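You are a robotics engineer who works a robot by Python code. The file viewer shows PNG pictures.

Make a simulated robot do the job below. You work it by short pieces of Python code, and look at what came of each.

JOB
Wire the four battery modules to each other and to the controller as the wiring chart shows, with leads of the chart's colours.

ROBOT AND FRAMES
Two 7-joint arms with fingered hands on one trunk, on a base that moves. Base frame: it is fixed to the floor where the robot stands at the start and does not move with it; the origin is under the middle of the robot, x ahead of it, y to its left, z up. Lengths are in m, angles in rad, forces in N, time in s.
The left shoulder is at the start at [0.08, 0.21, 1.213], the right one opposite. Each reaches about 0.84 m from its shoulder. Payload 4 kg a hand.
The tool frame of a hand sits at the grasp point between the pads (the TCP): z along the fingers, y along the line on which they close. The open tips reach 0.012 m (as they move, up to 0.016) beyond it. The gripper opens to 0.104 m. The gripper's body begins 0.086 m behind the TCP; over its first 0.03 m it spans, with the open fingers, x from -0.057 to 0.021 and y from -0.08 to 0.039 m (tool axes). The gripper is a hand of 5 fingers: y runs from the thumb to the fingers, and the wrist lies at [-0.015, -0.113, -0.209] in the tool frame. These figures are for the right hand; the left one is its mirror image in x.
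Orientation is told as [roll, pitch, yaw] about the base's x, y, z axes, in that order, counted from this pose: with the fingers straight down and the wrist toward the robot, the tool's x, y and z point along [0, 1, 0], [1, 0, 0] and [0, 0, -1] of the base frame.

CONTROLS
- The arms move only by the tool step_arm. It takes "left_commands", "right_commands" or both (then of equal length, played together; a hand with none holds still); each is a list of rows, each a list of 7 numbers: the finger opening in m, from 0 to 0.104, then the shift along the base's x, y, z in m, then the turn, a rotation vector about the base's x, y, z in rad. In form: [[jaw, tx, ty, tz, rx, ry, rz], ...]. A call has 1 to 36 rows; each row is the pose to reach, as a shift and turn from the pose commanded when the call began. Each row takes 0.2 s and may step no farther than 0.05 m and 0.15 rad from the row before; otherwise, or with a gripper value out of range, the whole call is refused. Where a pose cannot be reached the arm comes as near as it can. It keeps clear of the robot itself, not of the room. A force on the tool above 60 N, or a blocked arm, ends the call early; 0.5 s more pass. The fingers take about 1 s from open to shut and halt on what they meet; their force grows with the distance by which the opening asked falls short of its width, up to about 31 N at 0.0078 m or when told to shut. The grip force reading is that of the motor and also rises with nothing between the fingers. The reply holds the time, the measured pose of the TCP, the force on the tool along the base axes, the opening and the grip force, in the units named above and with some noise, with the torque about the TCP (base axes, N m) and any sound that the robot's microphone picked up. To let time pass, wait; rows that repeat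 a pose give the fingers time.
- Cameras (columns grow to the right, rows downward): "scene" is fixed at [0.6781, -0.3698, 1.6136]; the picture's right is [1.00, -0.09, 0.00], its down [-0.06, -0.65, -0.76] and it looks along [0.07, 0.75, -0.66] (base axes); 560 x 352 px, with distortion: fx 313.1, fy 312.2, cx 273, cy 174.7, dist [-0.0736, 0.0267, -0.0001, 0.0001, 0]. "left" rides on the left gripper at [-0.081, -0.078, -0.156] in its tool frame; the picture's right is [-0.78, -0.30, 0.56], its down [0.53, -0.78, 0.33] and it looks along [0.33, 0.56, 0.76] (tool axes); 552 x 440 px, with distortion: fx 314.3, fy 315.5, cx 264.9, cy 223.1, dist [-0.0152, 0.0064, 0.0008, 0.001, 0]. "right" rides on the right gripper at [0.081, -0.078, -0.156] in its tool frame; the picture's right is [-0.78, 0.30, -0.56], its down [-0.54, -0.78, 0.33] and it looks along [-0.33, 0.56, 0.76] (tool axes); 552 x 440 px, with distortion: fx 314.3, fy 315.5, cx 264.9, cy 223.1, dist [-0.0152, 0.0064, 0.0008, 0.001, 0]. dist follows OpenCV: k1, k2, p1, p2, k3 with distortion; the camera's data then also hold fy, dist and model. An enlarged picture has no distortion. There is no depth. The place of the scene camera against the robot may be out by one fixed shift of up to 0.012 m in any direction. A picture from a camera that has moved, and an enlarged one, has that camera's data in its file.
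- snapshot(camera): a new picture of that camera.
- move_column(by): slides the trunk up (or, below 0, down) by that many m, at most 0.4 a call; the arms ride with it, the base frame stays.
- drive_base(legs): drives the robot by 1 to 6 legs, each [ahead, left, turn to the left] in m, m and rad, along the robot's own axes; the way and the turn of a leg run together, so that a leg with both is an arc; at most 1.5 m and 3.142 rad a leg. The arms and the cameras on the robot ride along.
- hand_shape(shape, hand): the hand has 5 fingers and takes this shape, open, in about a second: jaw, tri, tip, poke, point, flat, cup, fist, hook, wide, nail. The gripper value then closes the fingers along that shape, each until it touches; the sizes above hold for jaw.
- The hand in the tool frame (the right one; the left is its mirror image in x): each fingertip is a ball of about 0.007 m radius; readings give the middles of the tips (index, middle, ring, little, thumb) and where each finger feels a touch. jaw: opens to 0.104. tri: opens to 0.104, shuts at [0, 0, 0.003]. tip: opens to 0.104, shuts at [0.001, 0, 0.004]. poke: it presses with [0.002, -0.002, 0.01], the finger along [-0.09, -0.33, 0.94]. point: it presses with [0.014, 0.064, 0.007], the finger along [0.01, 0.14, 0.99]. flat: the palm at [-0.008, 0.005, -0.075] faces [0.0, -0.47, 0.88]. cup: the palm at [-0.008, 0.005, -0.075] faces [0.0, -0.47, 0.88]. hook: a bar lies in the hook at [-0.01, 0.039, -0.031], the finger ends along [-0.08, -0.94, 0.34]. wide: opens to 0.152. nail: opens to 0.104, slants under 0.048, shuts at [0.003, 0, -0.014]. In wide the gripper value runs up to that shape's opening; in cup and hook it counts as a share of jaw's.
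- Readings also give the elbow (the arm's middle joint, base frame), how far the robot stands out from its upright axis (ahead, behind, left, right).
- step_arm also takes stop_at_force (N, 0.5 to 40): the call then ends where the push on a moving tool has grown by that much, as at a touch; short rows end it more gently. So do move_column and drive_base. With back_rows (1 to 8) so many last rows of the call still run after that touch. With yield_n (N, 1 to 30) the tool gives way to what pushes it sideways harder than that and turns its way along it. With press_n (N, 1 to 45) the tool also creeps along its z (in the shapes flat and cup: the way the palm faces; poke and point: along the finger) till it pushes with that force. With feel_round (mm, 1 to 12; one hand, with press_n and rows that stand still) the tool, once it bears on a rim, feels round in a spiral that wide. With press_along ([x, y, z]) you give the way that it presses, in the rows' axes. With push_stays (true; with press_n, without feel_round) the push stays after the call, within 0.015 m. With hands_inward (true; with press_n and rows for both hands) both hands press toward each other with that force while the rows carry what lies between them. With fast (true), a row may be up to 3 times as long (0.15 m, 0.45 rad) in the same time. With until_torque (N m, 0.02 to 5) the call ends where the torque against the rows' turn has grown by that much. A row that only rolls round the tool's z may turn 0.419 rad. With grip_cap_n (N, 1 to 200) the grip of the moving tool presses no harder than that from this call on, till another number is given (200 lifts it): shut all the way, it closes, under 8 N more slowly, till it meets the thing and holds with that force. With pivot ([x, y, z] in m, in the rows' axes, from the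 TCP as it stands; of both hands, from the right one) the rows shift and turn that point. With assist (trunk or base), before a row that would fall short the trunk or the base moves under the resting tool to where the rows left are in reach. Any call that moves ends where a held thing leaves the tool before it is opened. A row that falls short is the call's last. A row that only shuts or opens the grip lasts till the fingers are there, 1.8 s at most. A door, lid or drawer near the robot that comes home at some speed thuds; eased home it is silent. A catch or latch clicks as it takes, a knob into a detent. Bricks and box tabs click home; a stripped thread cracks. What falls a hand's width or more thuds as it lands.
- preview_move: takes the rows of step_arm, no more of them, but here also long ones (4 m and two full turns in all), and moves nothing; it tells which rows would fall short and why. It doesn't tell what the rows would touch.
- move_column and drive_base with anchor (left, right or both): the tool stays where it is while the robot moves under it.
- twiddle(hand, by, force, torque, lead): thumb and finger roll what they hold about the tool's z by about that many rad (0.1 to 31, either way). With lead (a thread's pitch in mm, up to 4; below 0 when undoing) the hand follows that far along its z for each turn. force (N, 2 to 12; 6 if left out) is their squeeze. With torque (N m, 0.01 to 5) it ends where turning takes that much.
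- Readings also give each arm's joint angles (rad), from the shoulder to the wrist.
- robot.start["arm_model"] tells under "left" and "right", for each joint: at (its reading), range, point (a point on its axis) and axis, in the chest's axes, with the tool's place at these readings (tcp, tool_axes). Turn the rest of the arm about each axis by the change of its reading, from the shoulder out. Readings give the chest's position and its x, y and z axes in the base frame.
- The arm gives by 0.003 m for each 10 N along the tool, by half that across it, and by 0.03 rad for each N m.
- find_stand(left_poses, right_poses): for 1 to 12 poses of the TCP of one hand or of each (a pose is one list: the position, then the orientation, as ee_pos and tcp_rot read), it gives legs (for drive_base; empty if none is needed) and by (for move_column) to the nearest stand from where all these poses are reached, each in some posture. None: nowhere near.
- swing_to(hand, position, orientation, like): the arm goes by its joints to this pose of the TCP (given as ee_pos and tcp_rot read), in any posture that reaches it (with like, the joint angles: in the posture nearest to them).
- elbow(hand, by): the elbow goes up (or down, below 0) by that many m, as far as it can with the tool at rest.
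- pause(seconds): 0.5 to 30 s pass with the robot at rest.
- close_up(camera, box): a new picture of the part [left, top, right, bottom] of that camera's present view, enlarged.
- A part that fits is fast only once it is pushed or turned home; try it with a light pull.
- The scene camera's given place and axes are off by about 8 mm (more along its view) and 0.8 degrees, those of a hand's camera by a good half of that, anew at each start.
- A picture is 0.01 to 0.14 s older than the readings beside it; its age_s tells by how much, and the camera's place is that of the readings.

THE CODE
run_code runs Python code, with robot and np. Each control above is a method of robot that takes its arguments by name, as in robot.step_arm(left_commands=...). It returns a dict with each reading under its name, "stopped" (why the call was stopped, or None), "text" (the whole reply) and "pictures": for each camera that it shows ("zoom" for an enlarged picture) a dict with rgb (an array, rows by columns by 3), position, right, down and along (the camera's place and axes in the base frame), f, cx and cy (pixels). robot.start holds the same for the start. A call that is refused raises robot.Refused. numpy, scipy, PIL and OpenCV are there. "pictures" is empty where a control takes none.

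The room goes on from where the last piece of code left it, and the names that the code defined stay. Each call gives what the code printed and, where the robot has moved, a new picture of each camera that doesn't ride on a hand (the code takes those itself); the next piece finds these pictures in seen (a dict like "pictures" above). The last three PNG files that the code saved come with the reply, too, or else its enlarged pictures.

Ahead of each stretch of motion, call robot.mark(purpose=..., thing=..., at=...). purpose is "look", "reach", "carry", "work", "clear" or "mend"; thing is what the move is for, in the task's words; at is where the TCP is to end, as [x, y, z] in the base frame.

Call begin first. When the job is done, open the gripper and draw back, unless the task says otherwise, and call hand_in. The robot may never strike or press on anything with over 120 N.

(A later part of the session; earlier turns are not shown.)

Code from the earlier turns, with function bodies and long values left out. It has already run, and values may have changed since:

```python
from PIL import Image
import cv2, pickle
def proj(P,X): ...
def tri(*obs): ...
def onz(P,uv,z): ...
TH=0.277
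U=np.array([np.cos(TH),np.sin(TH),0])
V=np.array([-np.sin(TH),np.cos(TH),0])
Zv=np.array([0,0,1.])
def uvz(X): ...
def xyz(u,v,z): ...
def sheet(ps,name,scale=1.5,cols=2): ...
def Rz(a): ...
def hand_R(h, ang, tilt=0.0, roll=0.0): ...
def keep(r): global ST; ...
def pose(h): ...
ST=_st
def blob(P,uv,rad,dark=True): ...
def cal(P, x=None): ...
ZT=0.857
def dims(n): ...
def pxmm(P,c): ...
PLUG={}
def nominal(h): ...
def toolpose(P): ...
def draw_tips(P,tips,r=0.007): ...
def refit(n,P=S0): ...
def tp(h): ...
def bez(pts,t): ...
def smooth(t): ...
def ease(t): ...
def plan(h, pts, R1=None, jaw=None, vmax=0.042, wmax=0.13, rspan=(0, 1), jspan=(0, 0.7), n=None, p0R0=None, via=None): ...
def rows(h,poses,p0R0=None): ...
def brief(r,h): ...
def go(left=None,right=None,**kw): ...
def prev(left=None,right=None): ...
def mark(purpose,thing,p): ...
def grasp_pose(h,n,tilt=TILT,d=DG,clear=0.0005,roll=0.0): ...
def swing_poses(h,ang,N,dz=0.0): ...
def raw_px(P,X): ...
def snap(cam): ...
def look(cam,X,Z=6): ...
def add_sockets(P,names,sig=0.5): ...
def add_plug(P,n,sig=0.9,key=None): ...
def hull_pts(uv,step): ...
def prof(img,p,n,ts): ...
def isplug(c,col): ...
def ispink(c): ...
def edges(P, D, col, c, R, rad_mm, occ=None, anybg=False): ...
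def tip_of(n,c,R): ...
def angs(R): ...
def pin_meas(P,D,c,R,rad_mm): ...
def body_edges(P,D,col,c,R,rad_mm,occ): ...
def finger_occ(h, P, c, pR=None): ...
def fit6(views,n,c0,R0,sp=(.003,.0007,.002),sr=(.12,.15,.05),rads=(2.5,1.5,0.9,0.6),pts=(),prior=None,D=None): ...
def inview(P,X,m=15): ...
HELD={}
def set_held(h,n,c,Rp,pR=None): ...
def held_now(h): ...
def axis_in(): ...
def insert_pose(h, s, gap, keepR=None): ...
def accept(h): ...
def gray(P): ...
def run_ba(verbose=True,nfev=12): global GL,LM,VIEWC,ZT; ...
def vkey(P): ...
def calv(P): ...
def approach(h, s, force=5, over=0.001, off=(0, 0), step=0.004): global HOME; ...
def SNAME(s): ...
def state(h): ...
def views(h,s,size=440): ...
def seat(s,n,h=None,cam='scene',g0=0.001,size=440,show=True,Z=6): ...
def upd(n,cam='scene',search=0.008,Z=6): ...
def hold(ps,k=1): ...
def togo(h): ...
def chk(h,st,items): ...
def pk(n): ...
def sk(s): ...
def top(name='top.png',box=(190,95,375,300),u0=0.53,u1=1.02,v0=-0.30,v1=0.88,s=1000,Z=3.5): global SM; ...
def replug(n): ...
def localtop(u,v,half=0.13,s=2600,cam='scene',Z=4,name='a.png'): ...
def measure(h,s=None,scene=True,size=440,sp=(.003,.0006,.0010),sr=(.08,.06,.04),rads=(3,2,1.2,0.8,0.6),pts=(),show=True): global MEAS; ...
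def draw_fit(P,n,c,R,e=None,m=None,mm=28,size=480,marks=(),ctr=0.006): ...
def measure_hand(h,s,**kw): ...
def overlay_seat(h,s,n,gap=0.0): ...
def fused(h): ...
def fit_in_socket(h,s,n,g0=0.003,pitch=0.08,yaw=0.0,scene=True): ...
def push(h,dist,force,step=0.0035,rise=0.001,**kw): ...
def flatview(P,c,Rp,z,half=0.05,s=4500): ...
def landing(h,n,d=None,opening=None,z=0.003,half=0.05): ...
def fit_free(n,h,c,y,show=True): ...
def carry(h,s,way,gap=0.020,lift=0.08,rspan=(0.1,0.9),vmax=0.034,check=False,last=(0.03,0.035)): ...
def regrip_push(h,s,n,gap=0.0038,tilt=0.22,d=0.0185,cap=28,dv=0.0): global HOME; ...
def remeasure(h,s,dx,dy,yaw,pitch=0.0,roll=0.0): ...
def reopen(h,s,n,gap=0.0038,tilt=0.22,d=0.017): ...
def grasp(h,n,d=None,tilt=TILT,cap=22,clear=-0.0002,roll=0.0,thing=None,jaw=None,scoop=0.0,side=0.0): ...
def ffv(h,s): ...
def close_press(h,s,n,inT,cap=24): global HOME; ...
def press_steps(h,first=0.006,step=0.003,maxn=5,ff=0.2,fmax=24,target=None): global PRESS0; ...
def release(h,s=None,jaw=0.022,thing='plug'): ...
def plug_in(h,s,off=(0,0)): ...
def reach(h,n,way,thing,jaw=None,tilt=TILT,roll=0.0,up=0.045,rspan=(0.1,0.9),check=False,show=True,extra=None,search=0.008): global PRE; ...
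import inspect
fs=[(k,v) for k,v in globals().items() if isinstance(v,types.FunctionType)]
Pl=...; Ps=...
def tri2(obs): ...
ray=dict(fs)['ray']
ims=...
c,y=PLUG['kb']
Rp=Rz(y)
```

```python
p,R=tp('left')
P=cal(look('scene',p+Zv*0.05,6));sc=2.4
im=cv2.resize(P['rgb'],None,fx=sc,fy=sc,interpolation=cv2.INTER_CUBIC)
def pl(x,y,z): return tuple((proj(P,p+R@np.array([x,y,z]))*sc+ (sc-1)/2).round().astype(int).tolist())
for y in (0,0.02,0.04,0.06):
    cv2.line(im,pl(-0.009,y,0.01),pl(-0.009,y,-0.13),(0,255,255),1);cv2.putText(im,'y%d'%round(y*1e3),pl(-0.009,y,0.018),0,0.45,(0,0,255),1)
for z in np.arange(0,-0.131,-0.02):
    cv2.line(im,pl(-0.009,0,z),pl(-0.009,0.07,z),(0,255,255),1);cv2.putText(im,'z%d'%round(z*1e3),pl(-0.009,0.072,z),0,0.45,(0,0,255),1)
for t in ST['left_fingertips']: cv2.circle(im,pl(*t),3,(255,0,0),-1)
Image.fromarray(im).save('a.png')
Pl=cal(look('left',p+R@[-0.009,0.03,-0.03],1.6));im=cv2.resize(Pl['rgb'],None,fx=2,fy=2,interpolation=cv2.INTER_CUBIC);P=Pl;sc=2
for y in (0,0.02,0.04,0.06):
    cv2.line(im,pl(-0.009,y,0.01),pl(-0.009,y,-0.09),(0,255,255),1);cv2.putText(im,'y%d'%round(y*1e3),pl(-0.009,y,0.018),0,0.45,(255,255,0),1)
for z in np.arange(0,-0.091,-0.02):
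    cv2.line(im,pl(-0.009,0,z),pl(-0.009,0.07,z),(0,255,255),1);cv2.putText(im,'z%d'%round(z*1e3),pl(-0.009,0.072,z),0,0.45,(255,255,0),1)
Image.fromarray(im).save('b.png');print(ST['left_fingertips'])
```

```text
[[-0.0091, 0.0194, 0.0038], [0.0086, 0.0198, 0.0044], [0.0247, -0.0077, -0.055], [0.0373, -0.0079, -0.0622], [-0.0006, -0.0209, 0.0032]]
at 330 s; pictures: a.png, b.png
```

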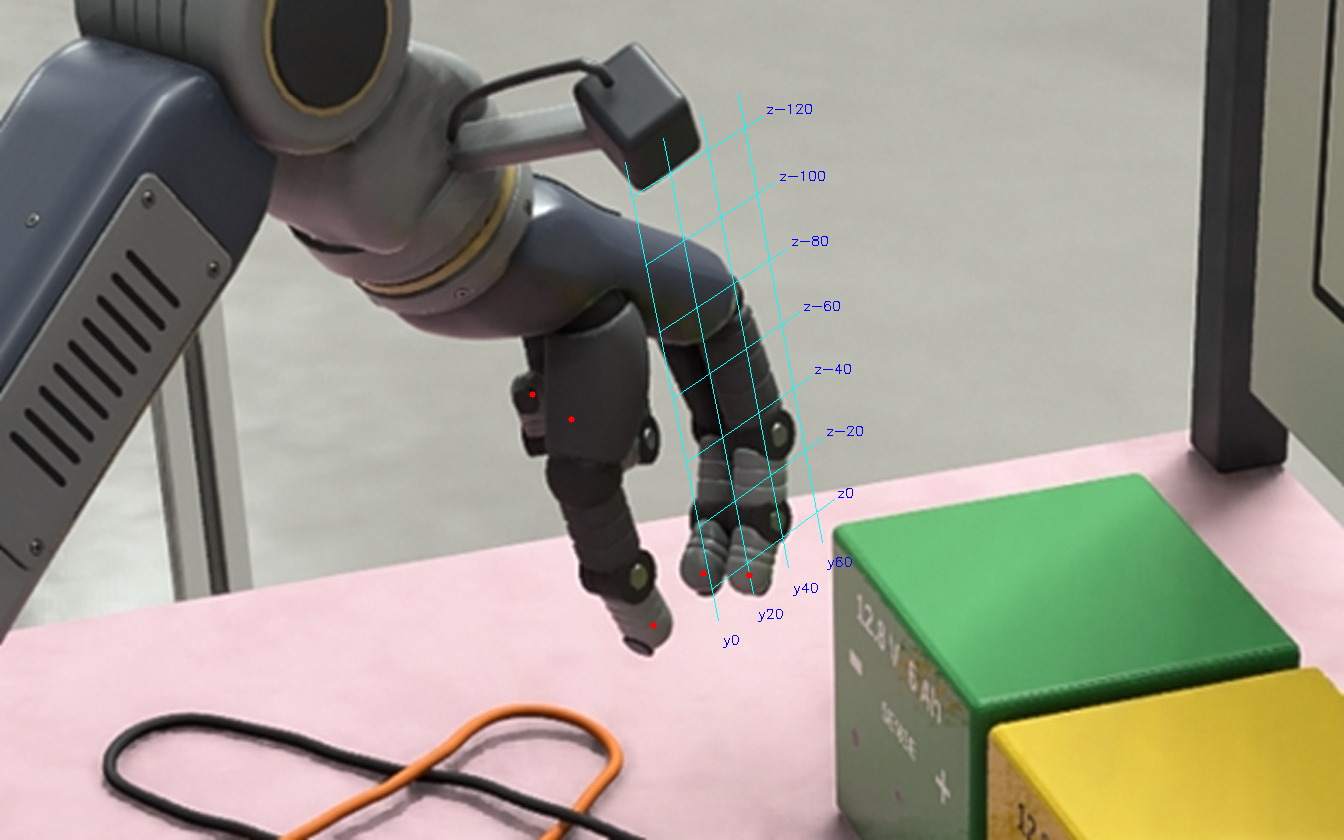

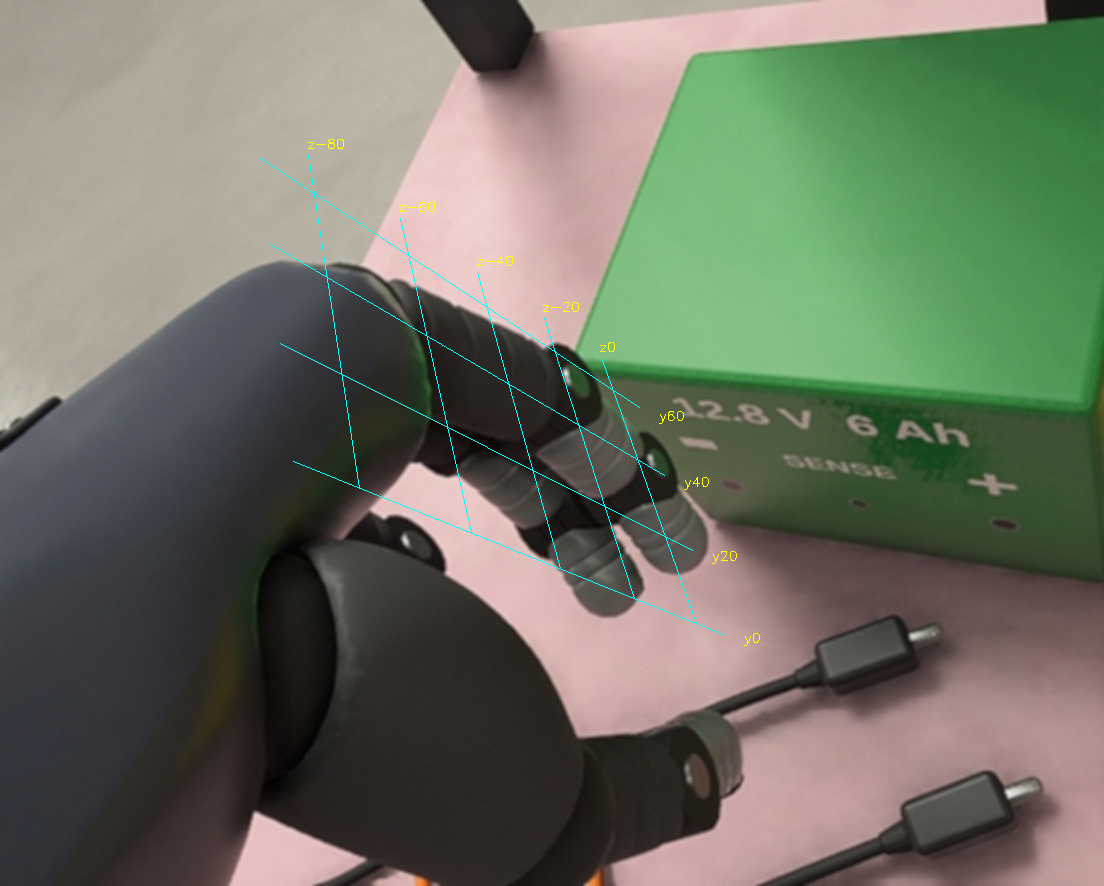

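```python
ims=[]
for s in ('G-','Gs','G+'):
    obs=[]
    for cam,Z in (('left',5),('scene',6)):
        P=cal(look(cam,LM[s],Z));uv=proj(P,LM[s]);k=pxmm(P,LM[s]);hh=int(14*k)
        x0,y0=int(round(uv[0]))-hh,int(round(uv[1]))-hh
        im=cv2.resize(np.ascontiguousarray(np.pad(P['rgb'],((200,200),(200,200),(0,0)))[y0+200:y0+200+2*hh,x0+200:x0+200+2*hh]),(300,300),interpolation=cv2.INTER_CUBIC);sc=150/hh
        im=np.clip((im.astype(float)-im.mean())*2.0+120,0,255).astype(np.uint8)
        r_=0.0030 if s!='Gs' else 0.002
        for t in np.linspace(0,2*np.pi,12,endpoint=False):
            q=(proj(P,LM[s]+(V*np.cos(t)+Zv*np.sin(t))*(r_+0.002))-[x0,y0]+0.5)*sc-0.5;cv2.circle(im,tuple(q.round().astype(int).tolist()),1,(0,255,255),-1)
        ims.append(im)
    print(s,uvz(LM[s]))
sheet([ims[i] for i in (0,2,4,1,3,5)],'a.png',1,3)
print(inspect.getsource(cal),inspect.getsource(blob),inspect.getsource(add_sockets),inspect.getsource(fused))
```

```text
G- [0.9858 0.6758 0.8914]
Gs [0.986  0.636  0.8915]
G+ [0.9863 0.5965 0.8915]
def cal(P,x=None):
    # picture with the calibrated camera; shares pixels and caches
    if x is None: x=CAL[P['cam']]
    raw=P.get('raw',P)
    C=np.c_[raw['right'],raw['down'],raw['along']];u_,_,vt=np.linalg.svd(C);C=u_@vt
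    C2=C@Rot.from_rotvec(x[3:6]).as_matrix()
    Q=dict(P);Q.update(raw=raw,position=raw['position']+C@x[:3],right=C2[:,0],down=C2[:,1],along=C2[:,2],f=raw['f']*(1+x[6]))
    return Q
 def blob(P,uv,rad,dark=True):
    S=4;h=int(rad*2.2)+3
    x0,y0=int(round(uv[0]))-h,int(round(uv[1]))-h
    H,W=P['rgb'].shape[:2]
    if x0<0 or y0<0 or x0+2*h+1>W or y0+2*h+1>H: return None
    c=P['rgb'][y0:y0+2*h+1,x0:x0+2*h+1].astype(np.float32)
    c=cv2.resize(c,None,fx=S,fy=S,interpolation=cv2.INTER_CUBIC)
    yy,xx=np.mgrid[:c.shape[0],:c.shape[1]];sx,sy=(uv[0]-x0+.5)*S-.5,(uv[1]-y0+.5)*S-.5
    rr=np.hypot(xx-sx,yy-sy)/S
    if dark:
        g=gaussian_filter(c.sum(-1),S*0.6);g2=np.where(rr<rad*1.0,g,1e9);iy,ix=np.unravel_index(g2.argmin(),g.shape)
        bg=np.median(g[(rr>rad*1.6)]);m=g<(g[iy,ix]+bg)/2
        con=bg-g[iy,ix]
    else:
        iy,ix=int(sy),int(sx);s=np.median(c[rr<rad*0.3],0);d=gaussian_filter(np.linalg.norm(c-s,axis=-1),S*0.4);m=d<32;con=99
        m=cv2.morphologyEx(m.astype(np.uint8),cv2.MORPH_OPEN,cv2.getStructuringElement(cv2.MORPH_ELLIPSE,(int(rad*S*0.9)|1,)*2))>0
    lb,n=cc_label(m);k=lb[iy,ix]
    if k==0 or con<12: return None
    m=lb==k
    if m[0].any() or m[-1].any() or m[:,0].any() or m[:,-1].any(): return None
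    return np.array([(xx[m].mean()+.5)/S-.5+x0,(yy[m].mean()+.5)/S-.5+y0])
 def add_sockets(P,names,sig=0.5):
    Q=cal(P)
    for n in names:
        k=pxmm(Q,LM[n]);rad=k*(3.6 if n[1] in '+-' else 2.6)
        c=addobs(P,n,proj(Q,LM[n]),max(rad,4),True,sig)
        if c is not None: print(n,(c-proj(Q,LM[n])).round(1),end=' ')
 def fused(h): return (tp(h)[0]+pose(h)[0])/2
at 330 s; pictures: a.png
```

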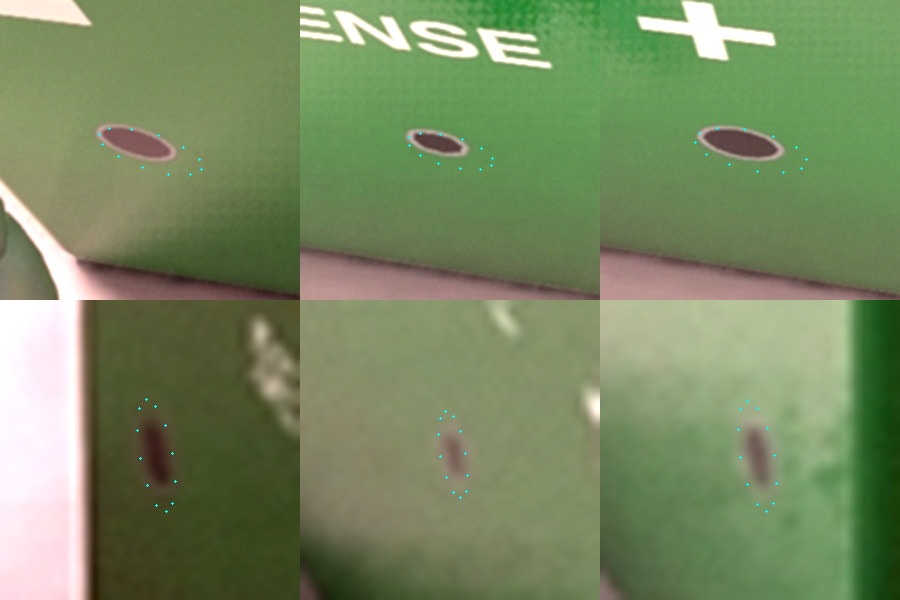

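```python
for s in ('G-','Gs','G+','Y-'):
    obs=[]
    for cam,Z in (('left',5),('scene',6)):
        try: P=cal(look(cam,LM[s],Z))
        except Exception as e: print(s,cam,e);continue
        uv=proj(P,LM[s]);k=pxmm(P,LM[s]);b=blob(P,uv,max(4,k*(3.8 if s[1] in '+-' else 2.8)))
        if b is not None:
            obs.append((P,b));o,dd=ray(P,b);X=o+dd*((LM[s]-o)@axis_in())/(dd@axis_in());print(s,cam,(b-uv).round(1),'on face',(uvz(X-LM[s])*1e3).round(1))
    if len(obs)==2:
        X,e=tri(*obs);print('   tri',(uvz(X-LM[s])*1e3).round(1),np.round(e,4))
print('cmd-read',(uvz(tp('left')[0]-pose('left')[0])*1e3).round(1));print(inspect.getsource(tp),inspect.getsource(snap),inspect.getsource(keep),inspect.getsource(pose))
```

```text
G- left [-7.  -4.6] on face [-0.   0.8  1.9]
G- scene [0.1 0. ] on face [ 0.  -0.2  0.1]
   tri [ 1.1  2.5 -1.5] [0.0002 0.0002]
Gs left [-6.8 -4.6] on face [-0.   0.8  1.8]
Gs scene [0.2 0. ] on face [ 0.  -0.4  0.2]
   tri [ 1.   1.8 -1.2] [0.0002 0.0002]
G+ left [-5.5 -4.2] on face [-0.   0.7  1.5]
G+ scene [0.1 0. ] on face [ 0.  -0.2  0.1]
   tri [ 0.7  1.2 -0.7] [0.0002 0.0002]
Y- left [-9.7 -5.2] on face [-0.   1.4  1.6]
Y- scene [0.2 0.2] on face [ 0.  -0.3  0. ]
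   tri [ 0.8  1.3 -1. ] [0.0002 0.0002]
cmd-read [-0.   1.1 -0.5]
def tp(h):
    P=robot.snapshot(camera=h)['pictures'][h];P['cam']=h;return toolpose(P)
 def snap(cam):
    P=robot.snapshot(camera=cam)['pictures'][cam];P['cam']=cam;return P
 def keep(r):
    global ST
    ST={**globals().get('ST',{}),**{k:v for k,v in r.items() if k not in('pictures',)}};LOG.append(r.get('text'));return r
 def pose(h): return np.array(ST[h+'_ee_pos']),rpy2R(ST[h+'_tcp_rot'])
at 330 s; pictures: 1587_zoom.png, 1589_zoom.png, 1591_zoom.png
```

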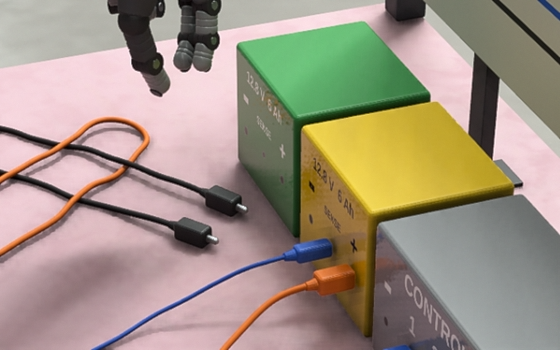

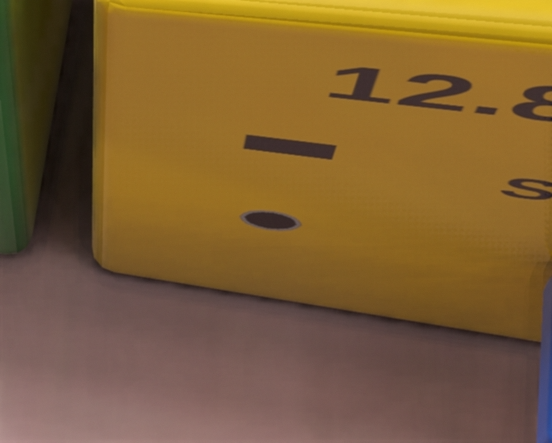

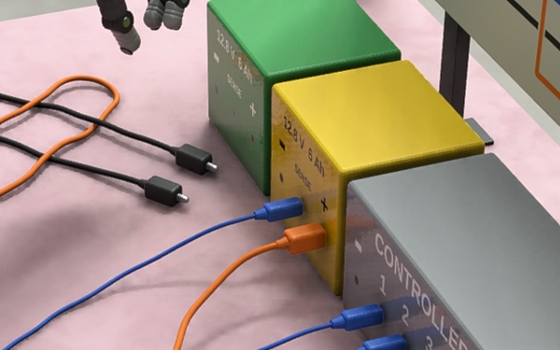

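```python
def knuck(p,R,jaw):
    o=jaw/2+0.006;k=(o-0.0195)
    pts=[([-0.009,o,0.004],0.007),([-0.009,0.034+0.75*k,-0.009],0.0095),([-0.009,0.042+0.45*k,-0.030],0.0105),([-0.009,0.034,-0.072],0.012)]
    return min(0.9859-(uvz(p+R@np.array(c))[0]+r) for c,r in pts)
c,y=PLUG['kb'];y=TH+np.radians(-55.5);c=np.r_[c[:2],ZT+0.0075];PLUG['kb']=(c,y);dv_,nv_=Rz(y)[:,0],Rz(y)[:,1]
RA=hand_R('left',y-TH,0.14,0.05)
def at_index(dd,nn,jaw,clear=0.0012):
    o=jaw/2+0.006;tips=[np.array(t) for t in ([-0.009,o,0.004],[0.0086,o,0.0044],[0,-o-0.001,0.0032])]
    p=c+dv_*dd+nv_*nn-RA@tips[0];p[2]=ZT+clear+0.007-min((RA@t)[2] for t in tips);return p
pA=at_index(-0.009,0.0168,0.032);pB=at_index(-0.008,-0.0025,0.024)
ps=plan('left',[pA+Zv*0.05-U*0.012,pA+Zv*0.02,pA],RA,0.032,vmax=0.024)
ps2=plan('left',[pB],RA,0.024,n=4,jspan=(0,1),p0R0=(pA,RA));ps2=[(0.032-0.002*(k+1),q[1],q[2]) for k,q in enumerate(ps2)]
for j,p_,R_ in ps+ps2: print(round(j,3),uvz(p_),round(knuck(p_,R_,j)*1e3,1))
print([round(float((pA+RA@np.array(t))[2]-ZT),4) for t in ([-0.009,.022,0.004],[0.0086,.022,0.0044],[0,-.023,0.0032])])
prev(left=ps+ps2)
```

```text
0.028 [0.9202 0.6401 0.9658] 20.1
0.029 [0.9222 0.6419 0.9498] 17.7
0.03 [0.9254 0.6439 0.9301] 14.2
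0.031 [0.9294 0.6455 0.9092] 9.8
0.032 [0.9335 0.6464 0.8896] 5.2
0.032 [0.9364 0.6467 0.8737] 2.2
0.032 [0.9372 0.6467 0.864 ] 1.3
0.03 [0.9349 0.6449 0.864 ] 4.0
0.028 [0.9311 0.642  0.8641] 8.1
0.026 [0.9274 0.639  0.8641] 12.2
0.024 [0.9251 0.6372 0.8642] 14.9
[0.011, 0.0082, 0.0083]
every row is in reach
left fingertips at the last pose, as now bent (base frame): [[0.736, 0.874, 0.863], [0.722, 0.885, 0.861], [0.685, 0.878, 0.916], [0.674, 0.885, 0.921], [0.703, 0.848, 0.861]]
at 330 s; pictures: scene
```

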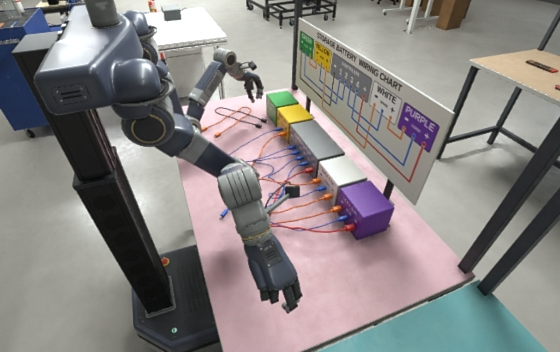

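```python
pA=at_index(-0.010,0.0168,0.032);pB=at_index(-0.008,-0.0030,0.024)
ps=plan('left',[pA+Zv*0.05-U*0.012,pA+Zv*0.02,pA],RA,0.032,vmax=0.022);ps=[(0.032,q[1],q[2]) for q in ps]
ps+=[(j,pA+(pB-pA)*k,RA) for j,k in ((0.032,0.05),(0.028,0.3),(0.024,0.55),(0.024,0.85),(0.024,1.0),(0.024,1.0))]
mark('reach','black lead, plug for green minus',pB)
r=go(left=ps);print(ST['left_fingertips'])
c0=PLUG['kb'][0]-nv_*0.017
sheet([cal(look('left',c0,3)),cal(look('scene',c0,6))],'a.png',1.2,2)
```

```text
t 332.3 left uvz [0.9257 0.6354 0.865 ] F [ 0.7 -0.1 -0.6] w 0.0241 g 0.1 q [-0.115, 0.138, 0.482, 1.689, -0.096, -1.103, 0.269] stopped None
   > left joints allow a turn about the tool's z of: [3.491, -2.967]
[[-0.0092, 0.0188, 0.0037], [0.0097, 0.0185, 0.0041], [0.0253, -0.0077, -0.0565], [0.0359, -0.0083, -0.0615], [0.0005, -0.0191, 0.0031]]
at 332 s; pictures: scene, a.png
```

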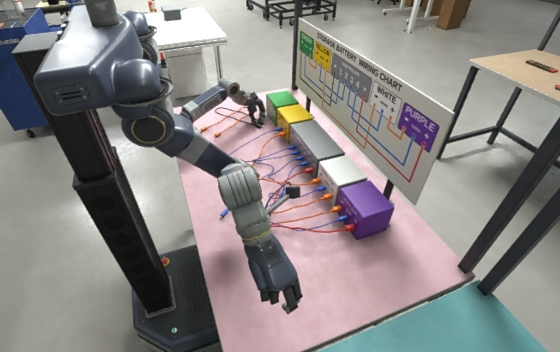

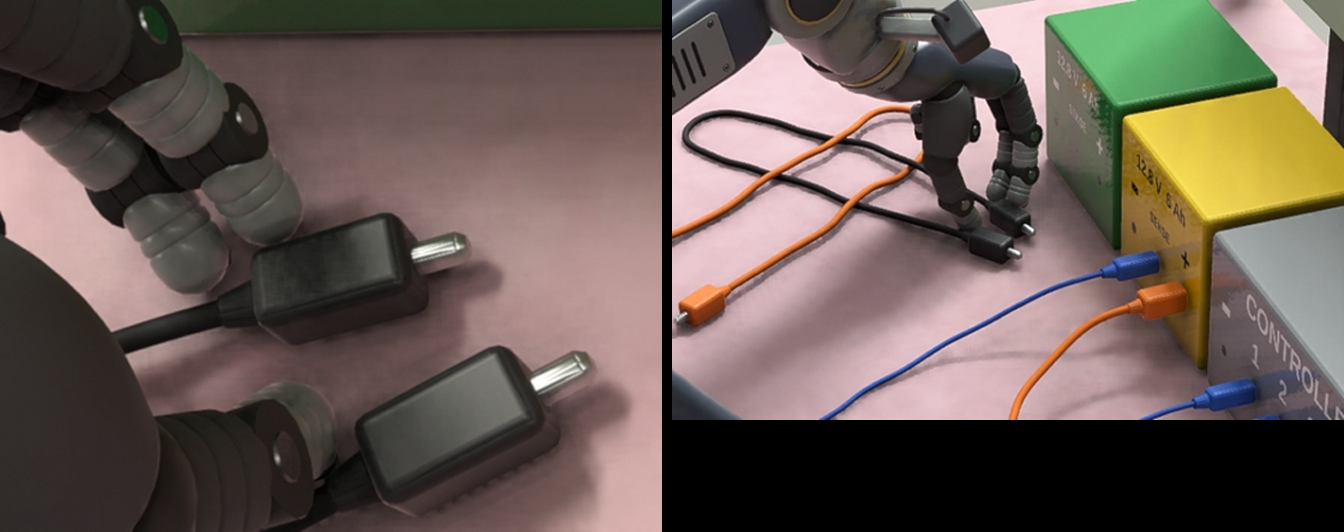

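```python
ims=[]
for n,c_,y_ in (('kb',c0,TH+np.radians(-63)),('ka',np.r_[PLUG['ka'][0][:2],ZT+0.0075],PLUG['ka'][1])):
    vs=[]
    for cam,Z in (('left',4),('scene',6)):
        P=cal(look(cam,c_,Z));vs.append((P,finger_occ('left',P,c_),True))
    c6,R6,I=fit6(vs,n,c_,Rz(y_),sp=(.004,.004,.0007),sr=(.05,.04,.2),rads=(4,2.5,1.5,0.9,0.6));print(n,uvz(c6),round((c6[2]-ZT)*1e3,1),angs(R6),I['rms'],I['sd'],I['n'])
    ims+=[draw_fit(P,n,c6,R6,e,m,mm=35,size=420) for P,e,m,k in I['E']]
    PLUG[n]=(c6,np.arctan2(R6[1,0],R6[0,0]))
sheet(ims,'a.png',1,2)
p,R=tp('left');g,Rg=grasp_pose('left','kb',0.14,0.0172,-0.0002,0.0);print(uvz(p),uvz(g),'knuckle',knuck(g,Rg,0.024),knuck(g,Rg,0.012),(uvz(p-pose('left')[0])*1e3).round(1))
c,y=PLUG['kb'];print('tips in plug frame',[(Rz(y).T@(p+R@np.array(t)-c)*1e3).round(1).tolist() for t in np.array(ST['left_fingertips'])[[0,1,4]]])
print('ka in plug frame',(Rz(y).T@(PLUG['ka'][0]-c)*1e3).round(1))
```

```text
kb [0.9369 0.6248 0.8552] 3.9 [-63.7  -2.1  -0. ] 0.86 [0.2 0.5 0.8] [[79, 6, 2, True], [27, 0, 0, False]]
ka [0.9147 0.5979 0.8573] 6.0 [-51.2   1.   -0.9] 0.59 [0.2 0.3 0.8] [[92, 5, 3, True], [44, 0, 0, False]]
[0.9257 0.6354 0.865 ] [0.9355 0.6277 0.8633] knuckle 0.0008015135043982768 0.0032210383414255084 [-0.8  0.  -0.1]
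tips in plug frame [[-7.5, 14.7, 8.4], [-26.0, 12.0, 5.3], [-11.8, -24.1, 5.8]]
ka in plug frame [ 14.3 -31.8   2.1]
at 332 s; pictures: a.png
```

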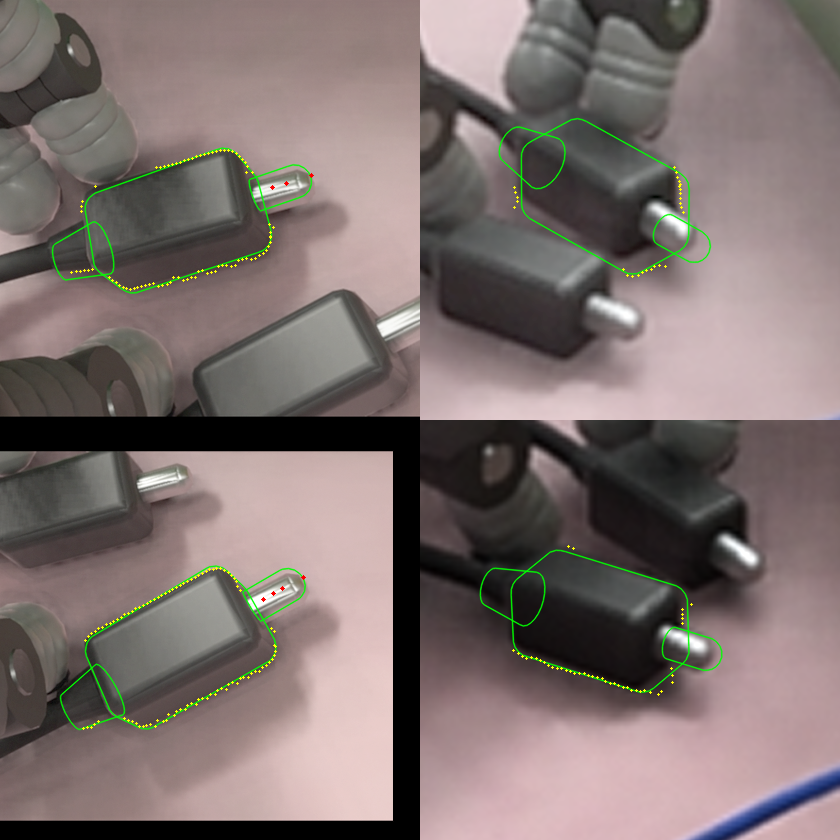

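```python
def flat6(n,h='left',c=None,y=None,Z=4,show=True):
    c=PLUG[n][0] if c is None else c;y=PLUG[n][1] if y is None else y;c=np.r_[c[:2],ZT+dims(n)['H']/2]
    P=cal(look(h,c,Z));c6,R6,I=fit6([(P,finger_occ(h,P,c),True)],n,c,Rz(y),sp=(.004,.004,.00005),sr=(.005,.005,.2),rads=(4,2.5,1.5,0.9,0.6))
    print(n,uvz(c6),angs(R6),I['rms'],I['sd'],I['n']);PLUG[n]=(c6,np.arctan2(R6[1,0],R6[0,0]))
    e,m=I['E'][0][1:3];ims=[draw_fit(P,n,c6,R6,e,m,mm=35,size=420),draw_fit(cal(look('scene',c6,6)),n,c6,R6,mm=35,size=420)]
    if show: sheet(ims,'a.png',1,2)
    return ims
sheet(flat6('kb',show=False)+flat6('ka',show=False),'a.png',1,2)
p,R=tp('left');g,Rg=grasp_pose('left','kb',0.14,0.0172,-0.0002,0.0);print(uvz(p),uvz(g),'knuckle',knuck(g,Rg,0.024),knuck(g,Rg,0.012))
c,y=PLUG['kb'];print('tips in plug frame',[(Rz(y).T@(p+R@np.array(t)-c)*1e3).round(1).tolist() for t in np.array(ST['left_fingertips'])[[0,1,4]]])
print('ka in plug frame',(Rz(y).T@(PLUG['ka'][0]-c)*1e3).round(1))
```

```text
kb [0.9359 0.6231 0.8588] [-65.8   0.    0. ] 0.75 [0.1 0.2 0.1] [[78, 7, 2, True]]
ka [0.9144 0.5975 0.8588] [-51.1   0.1   0. ] 0.65 [0.1 0.1 0.1] [[92, 1, 3, True]]
[0.9257 0.6354 0.865 ] [0.9346 0.6261 0.8633] knuckle 0.001171896282051943 0.003635089822040416
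tips in plug frame [[-9.2, 16.0, 4.8], [-27.5, 12.6, 1.7], [-12.0, -22.9, 2.1]]
ka in plug frame [ 14.6 -30.1   0. ]
at 332 s; pictures: a.png
```

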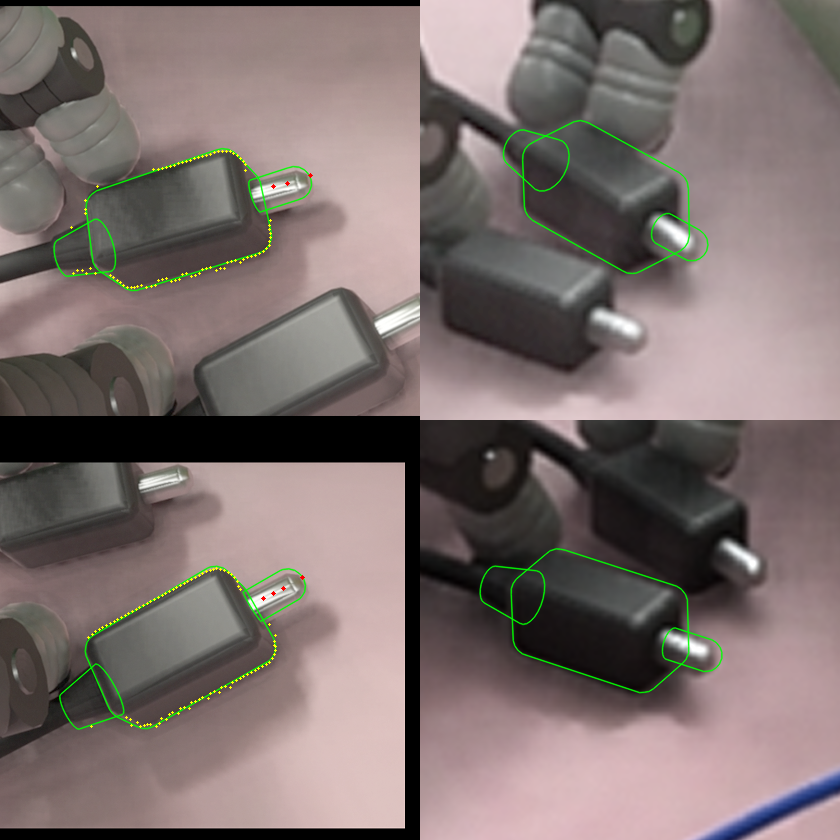

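```python
c,y=PLUG['kb'];PLUG['kb']=(c,TH+np.radians(-65))
r=grasp('left','kb',d=0.0179,tilt=0.14,clear=-0.0002,thing='black lead, plug for green minus',jaw=0.021)
print(ST['left_fingertips'])
measure('left',scene=False)
p,R=tp('left')
carry('left','G-',[xyz(0.925,0.655,0.905)],lift=0.035,last=(0.008,0.008),rspan=(0.1,0.95),check=True)
```

```text
t 334.5 left uvz [0.9338 0.6262 0.8638] F [-0.1 -0.3  0.9] w 0.0139 g 22.0 q [-0.066, 0.204, 0.483, 1.639, 0.019, -1.166, 0.037] stopped None
   > left_touch: [[-0.0092, 0.0099, 0.0024], [0.008, 0.0088, 0.0032], -, -, [-0.0007, -0.0061, 0.0016]]
   > left joints allow a turn about the tool's z of: [3.142, -2.967]
held [-0.0032 -0.0003  0.005 ]
[[-0.0081, 0.0141, 0.0039], [0.0102, 0.0137, 0.0028], [0.0245, -0.0074, -0.0618], [0.0365, -0.0068, -0.0674], [-0.0005, -0.0096, 0.0014]]
in hand [-0.0046  0.0007  0.0037] moved [1.2 1.  1.4] angles [-63.9  -2.    0.4] dp [-0.6  0.3 -0.5] d0 [-0.6  0.3 -0.5] rms 0.32 sd [1.  1.3 2.3] [[33, 8, 2, True]]
15 every row is in reach
left fingertips at the last pose, as now bent (base frame): [[0.721, 0.923, 0.894], [0.704, 0.918, 0.892], [0.686, 0.891, 0.954], [0.675, 0.888, 0.958], [0.72, 0.898, 0.895]]
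[[0.934, 0.626, 0.867], [0.934, 0.627, 0.871], [0.933, 0.628, 0.877], [0.933, 0.63, 0.883], [0.932, 0.634, 0.889], [0.931, 0.64, 0.894], [0.93, 0.647, 0.898], [0.93, 0.654, 0.901], [0.93, 0.661, 0.902], [0.931, 0.667, 0.902], [0.934, 0.673, 0.901], [0.936, 0.675, 0.899], [0.938, 0.676, 0.897], [0.938, 0.676, 0.897], [0.938, 0.676, 0.897]]
at 334 s; pictures: scene, a.png
```

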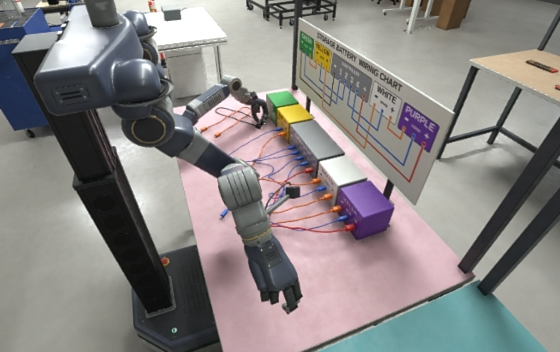

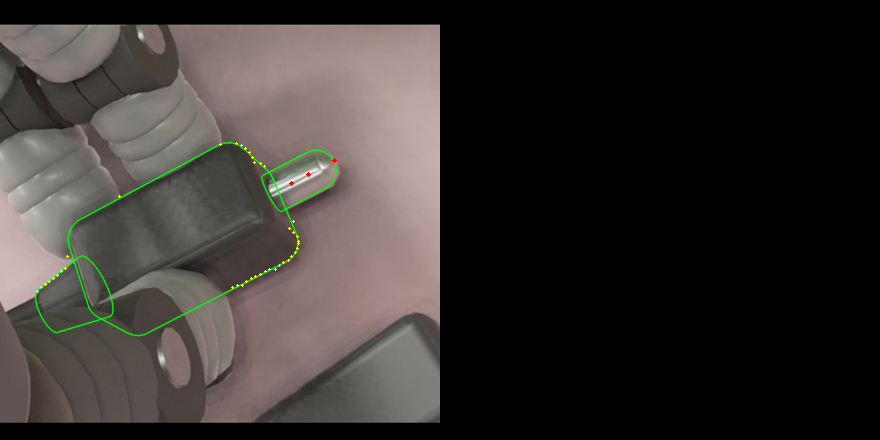

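```python
H=HELD['left'];H['c']=np.array([-0.0040,0.0012,0.0045])
r=carry('left','G-',[xyz(0.922,0.655,0.905)],lift=0.035,last=(0.008,0.008),rspan=(0.1,0.95))
print(ST['left_fingertips'])
```

```text
t 337.6 left uvz [0.9368 0.674  0.8943] F [-0.1  0.3 -0.6] w 0.0136 g 22.5 q [-0.206, 0.463, 0.485, 1.449, -0.792, -1.522, 1.255] stopped None
   > left_touch: [[-0.0076, 0.0095, 0.0019], [0.0093, 0.0092, 0.0025], -, -, [0.0006, -0.0058, 0.0023]]
   > left joints allow a turn about the tool's z of: [4.363, -2.094]
in hand [-0.0045  0.0008  0.0042] moved [ 0.4 -0.4  0.4] angles [ 0.8 -3.2 -0.5] dp [-1.   0.5  0.9] d0 [ 0.2 -0.   0.7] rms 0.2 sd [0.4 0.9 0.9] [[40, 8, 2, True], [27, 6, 1, True]]
tip - socket (uvz, mm) [-21.6  -0.2  -1.1]
[[-0.0081, 0.0141, 0.0039], [0.0102, 0.0137, 0.0028], [0.0247, -0.0058, -0.066], [0.0377, -0.0059, -0.0695], [-0.0005, -0.0096, 0.0014]]
at 338 s; pictures: scene, a.png
```

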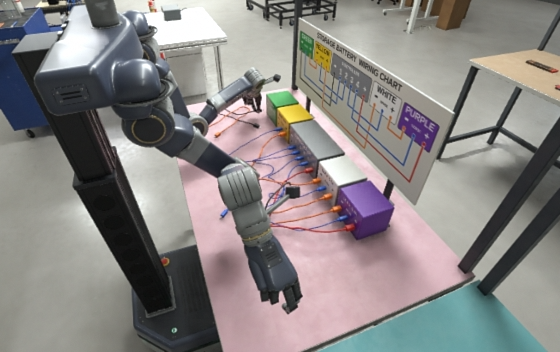

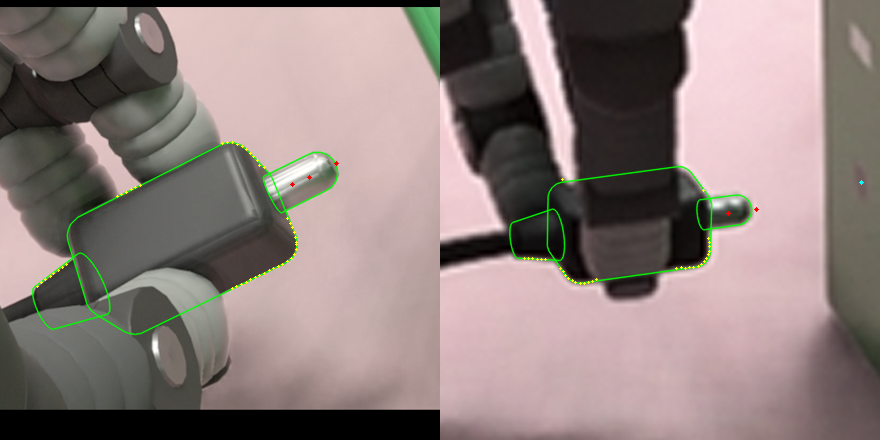

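```python
ok=plug_in('left','G-');print(ok)
overlay_seat('left','G-','kb')
```

```text
t 340.1 left uvz [0.9631 0.6763 0.8956] F [-0.5  1.5 -1.5] w 0.0131 g 22.1 q [-0.187, 0.506, 0.48, 1.382, -0.791, -1.454, 1.29] stopped stopped in row 9 (left hand): the force on the tool changed by as much as was asked; the commanded pose now lies on the row's line, as far along as the tool got
   > left_touch: [[-0.0095, 0.0089, 0.0027], [0.0097, 0.0087, 0.0026], -, -, [-0.0006, -0.0057, 0.002]]
   > left joints allow a turn about the tool's z of: [4.189, -1.92]
   > stopped in row 9 (left hand): the force on the tool changed by as much as was asked; the commanded pose now lies on the row's line, as far along as the tool got
   to home (uvz, mm) [ 4.9 -1.9 -1.2]
 cmd 10 moved [ 5.3 -1.3 -1.1] F [-8.7  3.8  0.2] T [0.03 0.   0.12] tips x [-0.0079, 0.0102, 0.0011] 
 cmd 13 moved [ 6.7 -1.6 -0.6] F [-10.9   6.    1.3] T [-0.02  0.06  0.09] tips x [-0.0079, 0.0102, 0.0011] SNAP
True
at 342 s; pictures: scene, a.png
```

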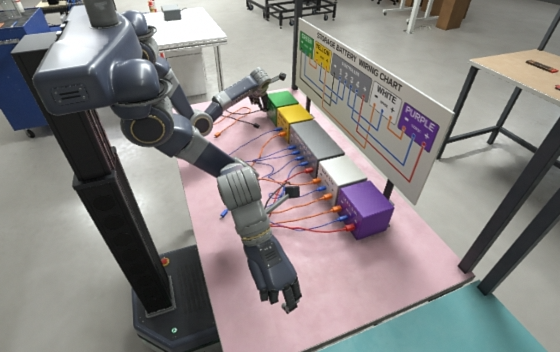

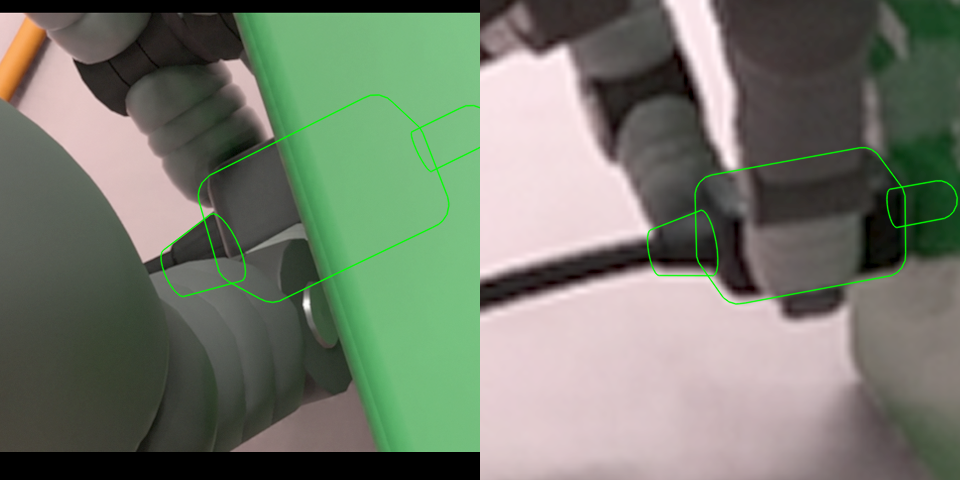

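```python
r=release('left','G-',jaw=0.026,thing='black lead, plug in green minus')
P=localtop(0.82,0.60,0.19,1900)
Ps=cal(look('scene',PLUG['ka'][0],6))
sheet([draw_fit(Ps,'ka',PLUG['ka'][0],Rz(PLUG['ka'][1]),mm=60,size=500)],'b.png',1,1)
```

```text
t 343.5 left uvz [0.9665 0.672  0.8954] F [0.  0.  0.1] w 0.026 g 0.1 q [-0.19, 0.515, 0.475, 1.37, -0.794, -1.457, 1.299] stopped None
   > left joints allow a turn about the tool's z of: [4.189, -1.92]
at 343 s; pictures: scene, a.png, b.png
```

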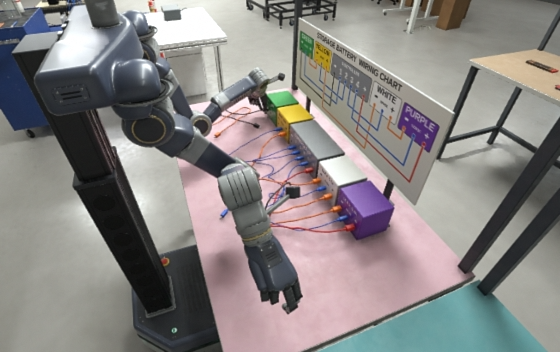

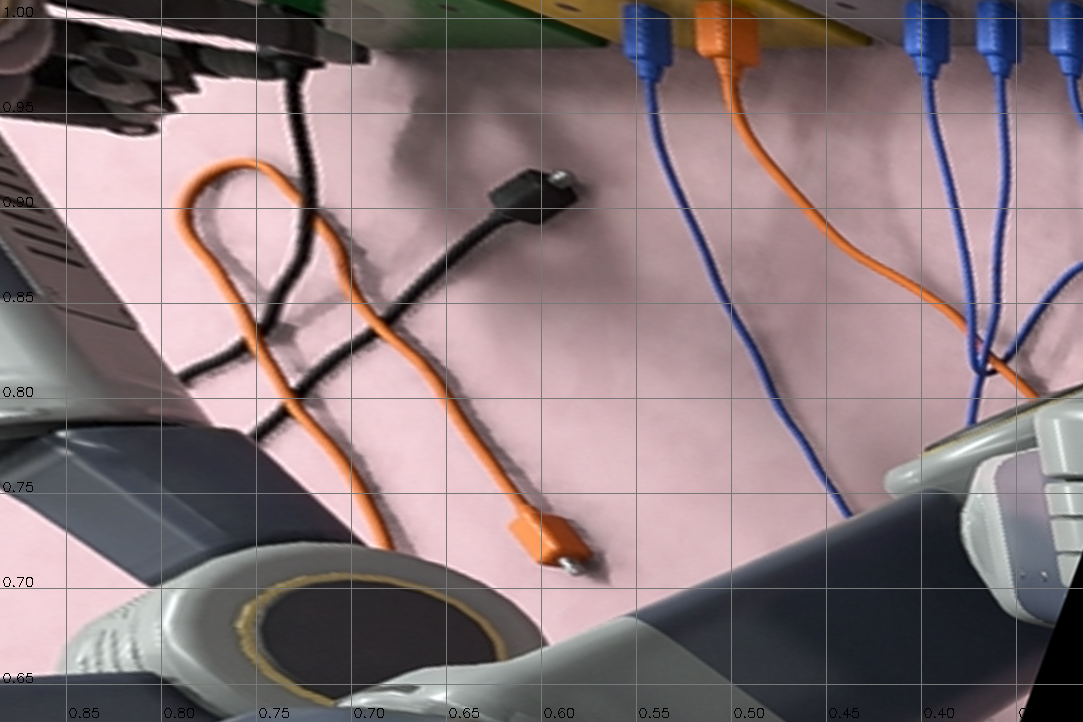

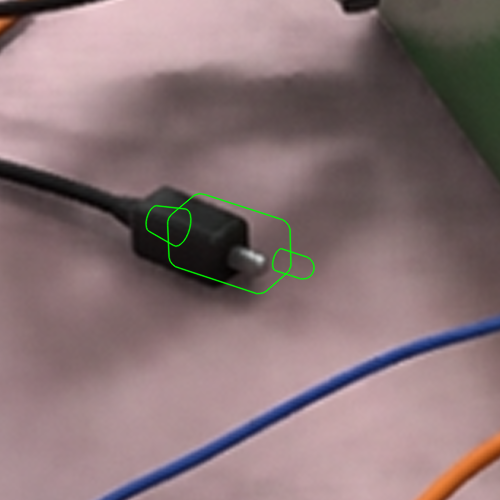

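```python
y=TH+np.radians(-56);tip=xyz(0.916,0.586,ZT+0.0075);c=tip-Rz(y)[:,0]*0.0225
Ps=cal(look('scene',c,6));c6,R6,I=fit6([(Ps,[],True)],'ka',c,Rz(y),sp=(.004,.003,.00005),sr=(.005,.005,.08));print(uvz(c6),angs(R6));PLUG['ka']=(c6,np.arctan2(R6[1,0],R6[0,0]))
g,Rg=grasp_pose('left','ka',0.14,0.0176,0,0);pre=g+Zv*0.042;p,R=tp('left');a=axis_in()
ps=hold(plan('left',[p+Zv*0.05-a*0.012,xyz(0.925,0.65,0.95),pre+Zv*0.035,pre],Rg,0.029,rspan=(0.25,0.95),wmax=0.145),2)
for j,p_,R_ in ps: print(uvz(p_).round(3),round(knuck(p_,R_,j)*1e3),end='; ')
txt=robot.preview_move(left_commands=rows('left',ps))['text'];print(txt)
if txt.startswith('every row'):
    mark('reach','black lead, plug for controller minus',pre);go(left=ps)
    sheet(flat6('ka',show=False)+[seat('G-','kb',show=False,size=420)],'a.png',1,3)
```

```text
[0.9062 0.6031 0.8588] [-56.7   0.    0. ]
[0.965 0.672 0.9  ] 4; [0.963 0.671 0.908] 6; [0.959 0.67  0.917] 10; [0.953 0.667 0.926] 15; [0.945 0.661 0.934] 20; [0.936 0.652 0.939] 25; [0.927 0.642 0.94 ] 29; [0.919 0.631 0.938] 32; [0.913 0.621 0.933] 33; [0.908 0.613 0.926] 34; [0.905 0.608 0.918] 34; [0.904 0.606 0.911] 33; [0.904 0.606 0.906] 33; [0.904 0.606 0.906] 33; [0.904 0.606 0.906] 33; every row is in reach
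left fingertips at the last pose, as now bent (base frame): [[0.724, 0.84, 0.903], [0.71, 0.851, 0.9], [0.674, 0.847, 0.958], [0.665, 0.854, 0.963], [0.69, 0.815, 0.903]]
t 346.8 left uvz [0.9036 0.6056 0.9055] F [-0.   0.2  1. ] w 0.0276 g 0.1 q [-0.152, 0.136, 0.45, 1.855, -0.11, -1.319, 0.3] stopped None
   > left joints allow a turn about the tool's z of: [3.665, -3.142]
ka [0.9059 0.6034 0.8588] [-57.  -0.  -0.] 0.37 [0.1 0.1 0.1] [[85, 5, 2, True]]
G- gap mm 1.0 side [-0.  -0.1] [ 0.4 -0.  -0.2] 0.23 [[38, 0, 0, False]] [3.5 0.8 0.8]
at 347 s; pictures: scene, a.png
```

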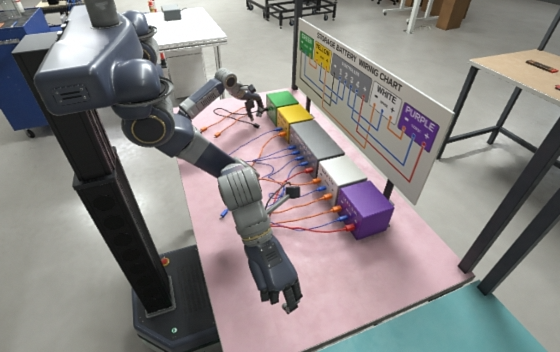

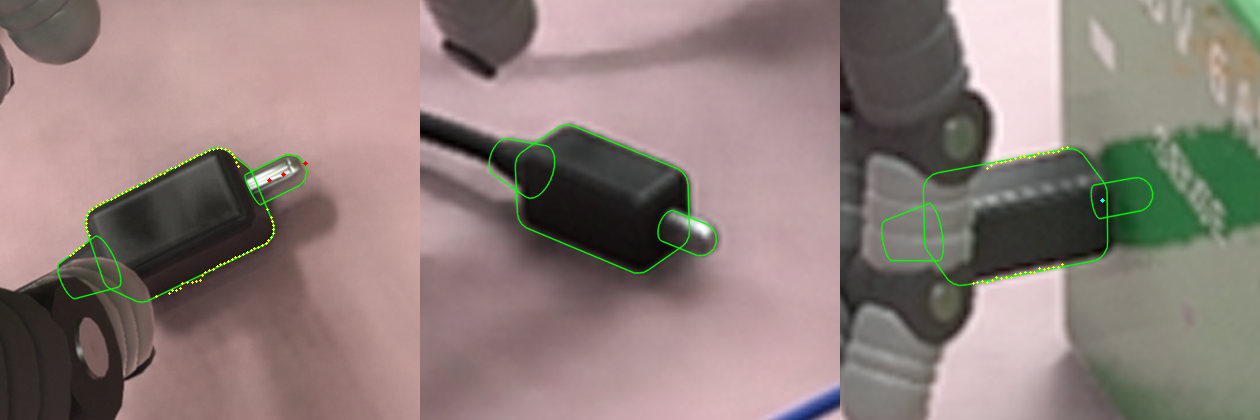

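```python
r=grasp('left','ka',d=0.0173,tilt=0.14,clear=-0.0002,thing='black lead, plug for controller minus')
print(ST['left_fingertips'])
measure('left',scene=False)
carry('left','C-',[xyz(0.885,0.53,0.945),xyz(0.885,0.43,0.945)],lift=0.06,last=(0.025,0.03),rspan=(0.25,0.95),check=True)
```

```text
t 349.7 left uvz [0.9052 0.608  0.8635] F [-0.9 -1.  -0.2] w 0.0113 g 22.2 q [-0.154, 0.079, 0.447, 1.761, -0.091, -1.175, 0.318] stopped None
   > left_touch: [[-0.0091, 0.009, 0.0027], [0.0091, 0.0097, 0.0029], -, -, [-0.0003, -0.006, 0.0024]]
   > left joints allow a turn about the tool's z of: [3.665, -3.142]
held [-0.0026 -0.0003  0.0049]
[[-0.0088, 0.0131, 0.0033], [0.0092, 0.0135, 0.0028], [0.0255, -0.0074, -0.0617], [0.0359, -0.0081, -0.0668], [0.0002, -0.0112, 0.0025]]
in hand [-0.0038  0.0001  0.0046] moved [1.1 0.4 0.5] angles [-58.    3.1  -5.3] dp [-0.5 -0.3  0.2] d0 [-0.5 -0.3  0.2] rms 0.53 sd [0.9 1.1 1.6] [[32, 7, 2, True]]
16 every row is in reach
left fingertips at the last pose, as now bent (base frame): [[0.801, 0.653, 0.895], [0.784, 0.648, 0.893], [0.766, 0.621, 0.955], [0.755, 0.617, 0.959], [0.799, 0.627, 0.895]]
[[0.905, 0.607, 0.873], [0.904, 0.603, 0.886], [0.902, 0.592, 0.901], [0.899, 0.575, 0.913], [0.897, 0.554, 0.923], [0.895, 0.53, 0.93], [0.895, 0.504, 0.934], [0.896, 0.478, 0.935], [0.9, 0.454, 0.934], [0.906, 0.431, 0.93], [0.915, 0.413, 0.923], [0.925, 0.402, 0.913], [0.934, 0.397, 0.904], [0.941, 0.396, 0.897], [0.941, 0.396, 0.897], [0.941, 0.396, 0.897]]
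at 350 s; pictures: scene, a.png
```

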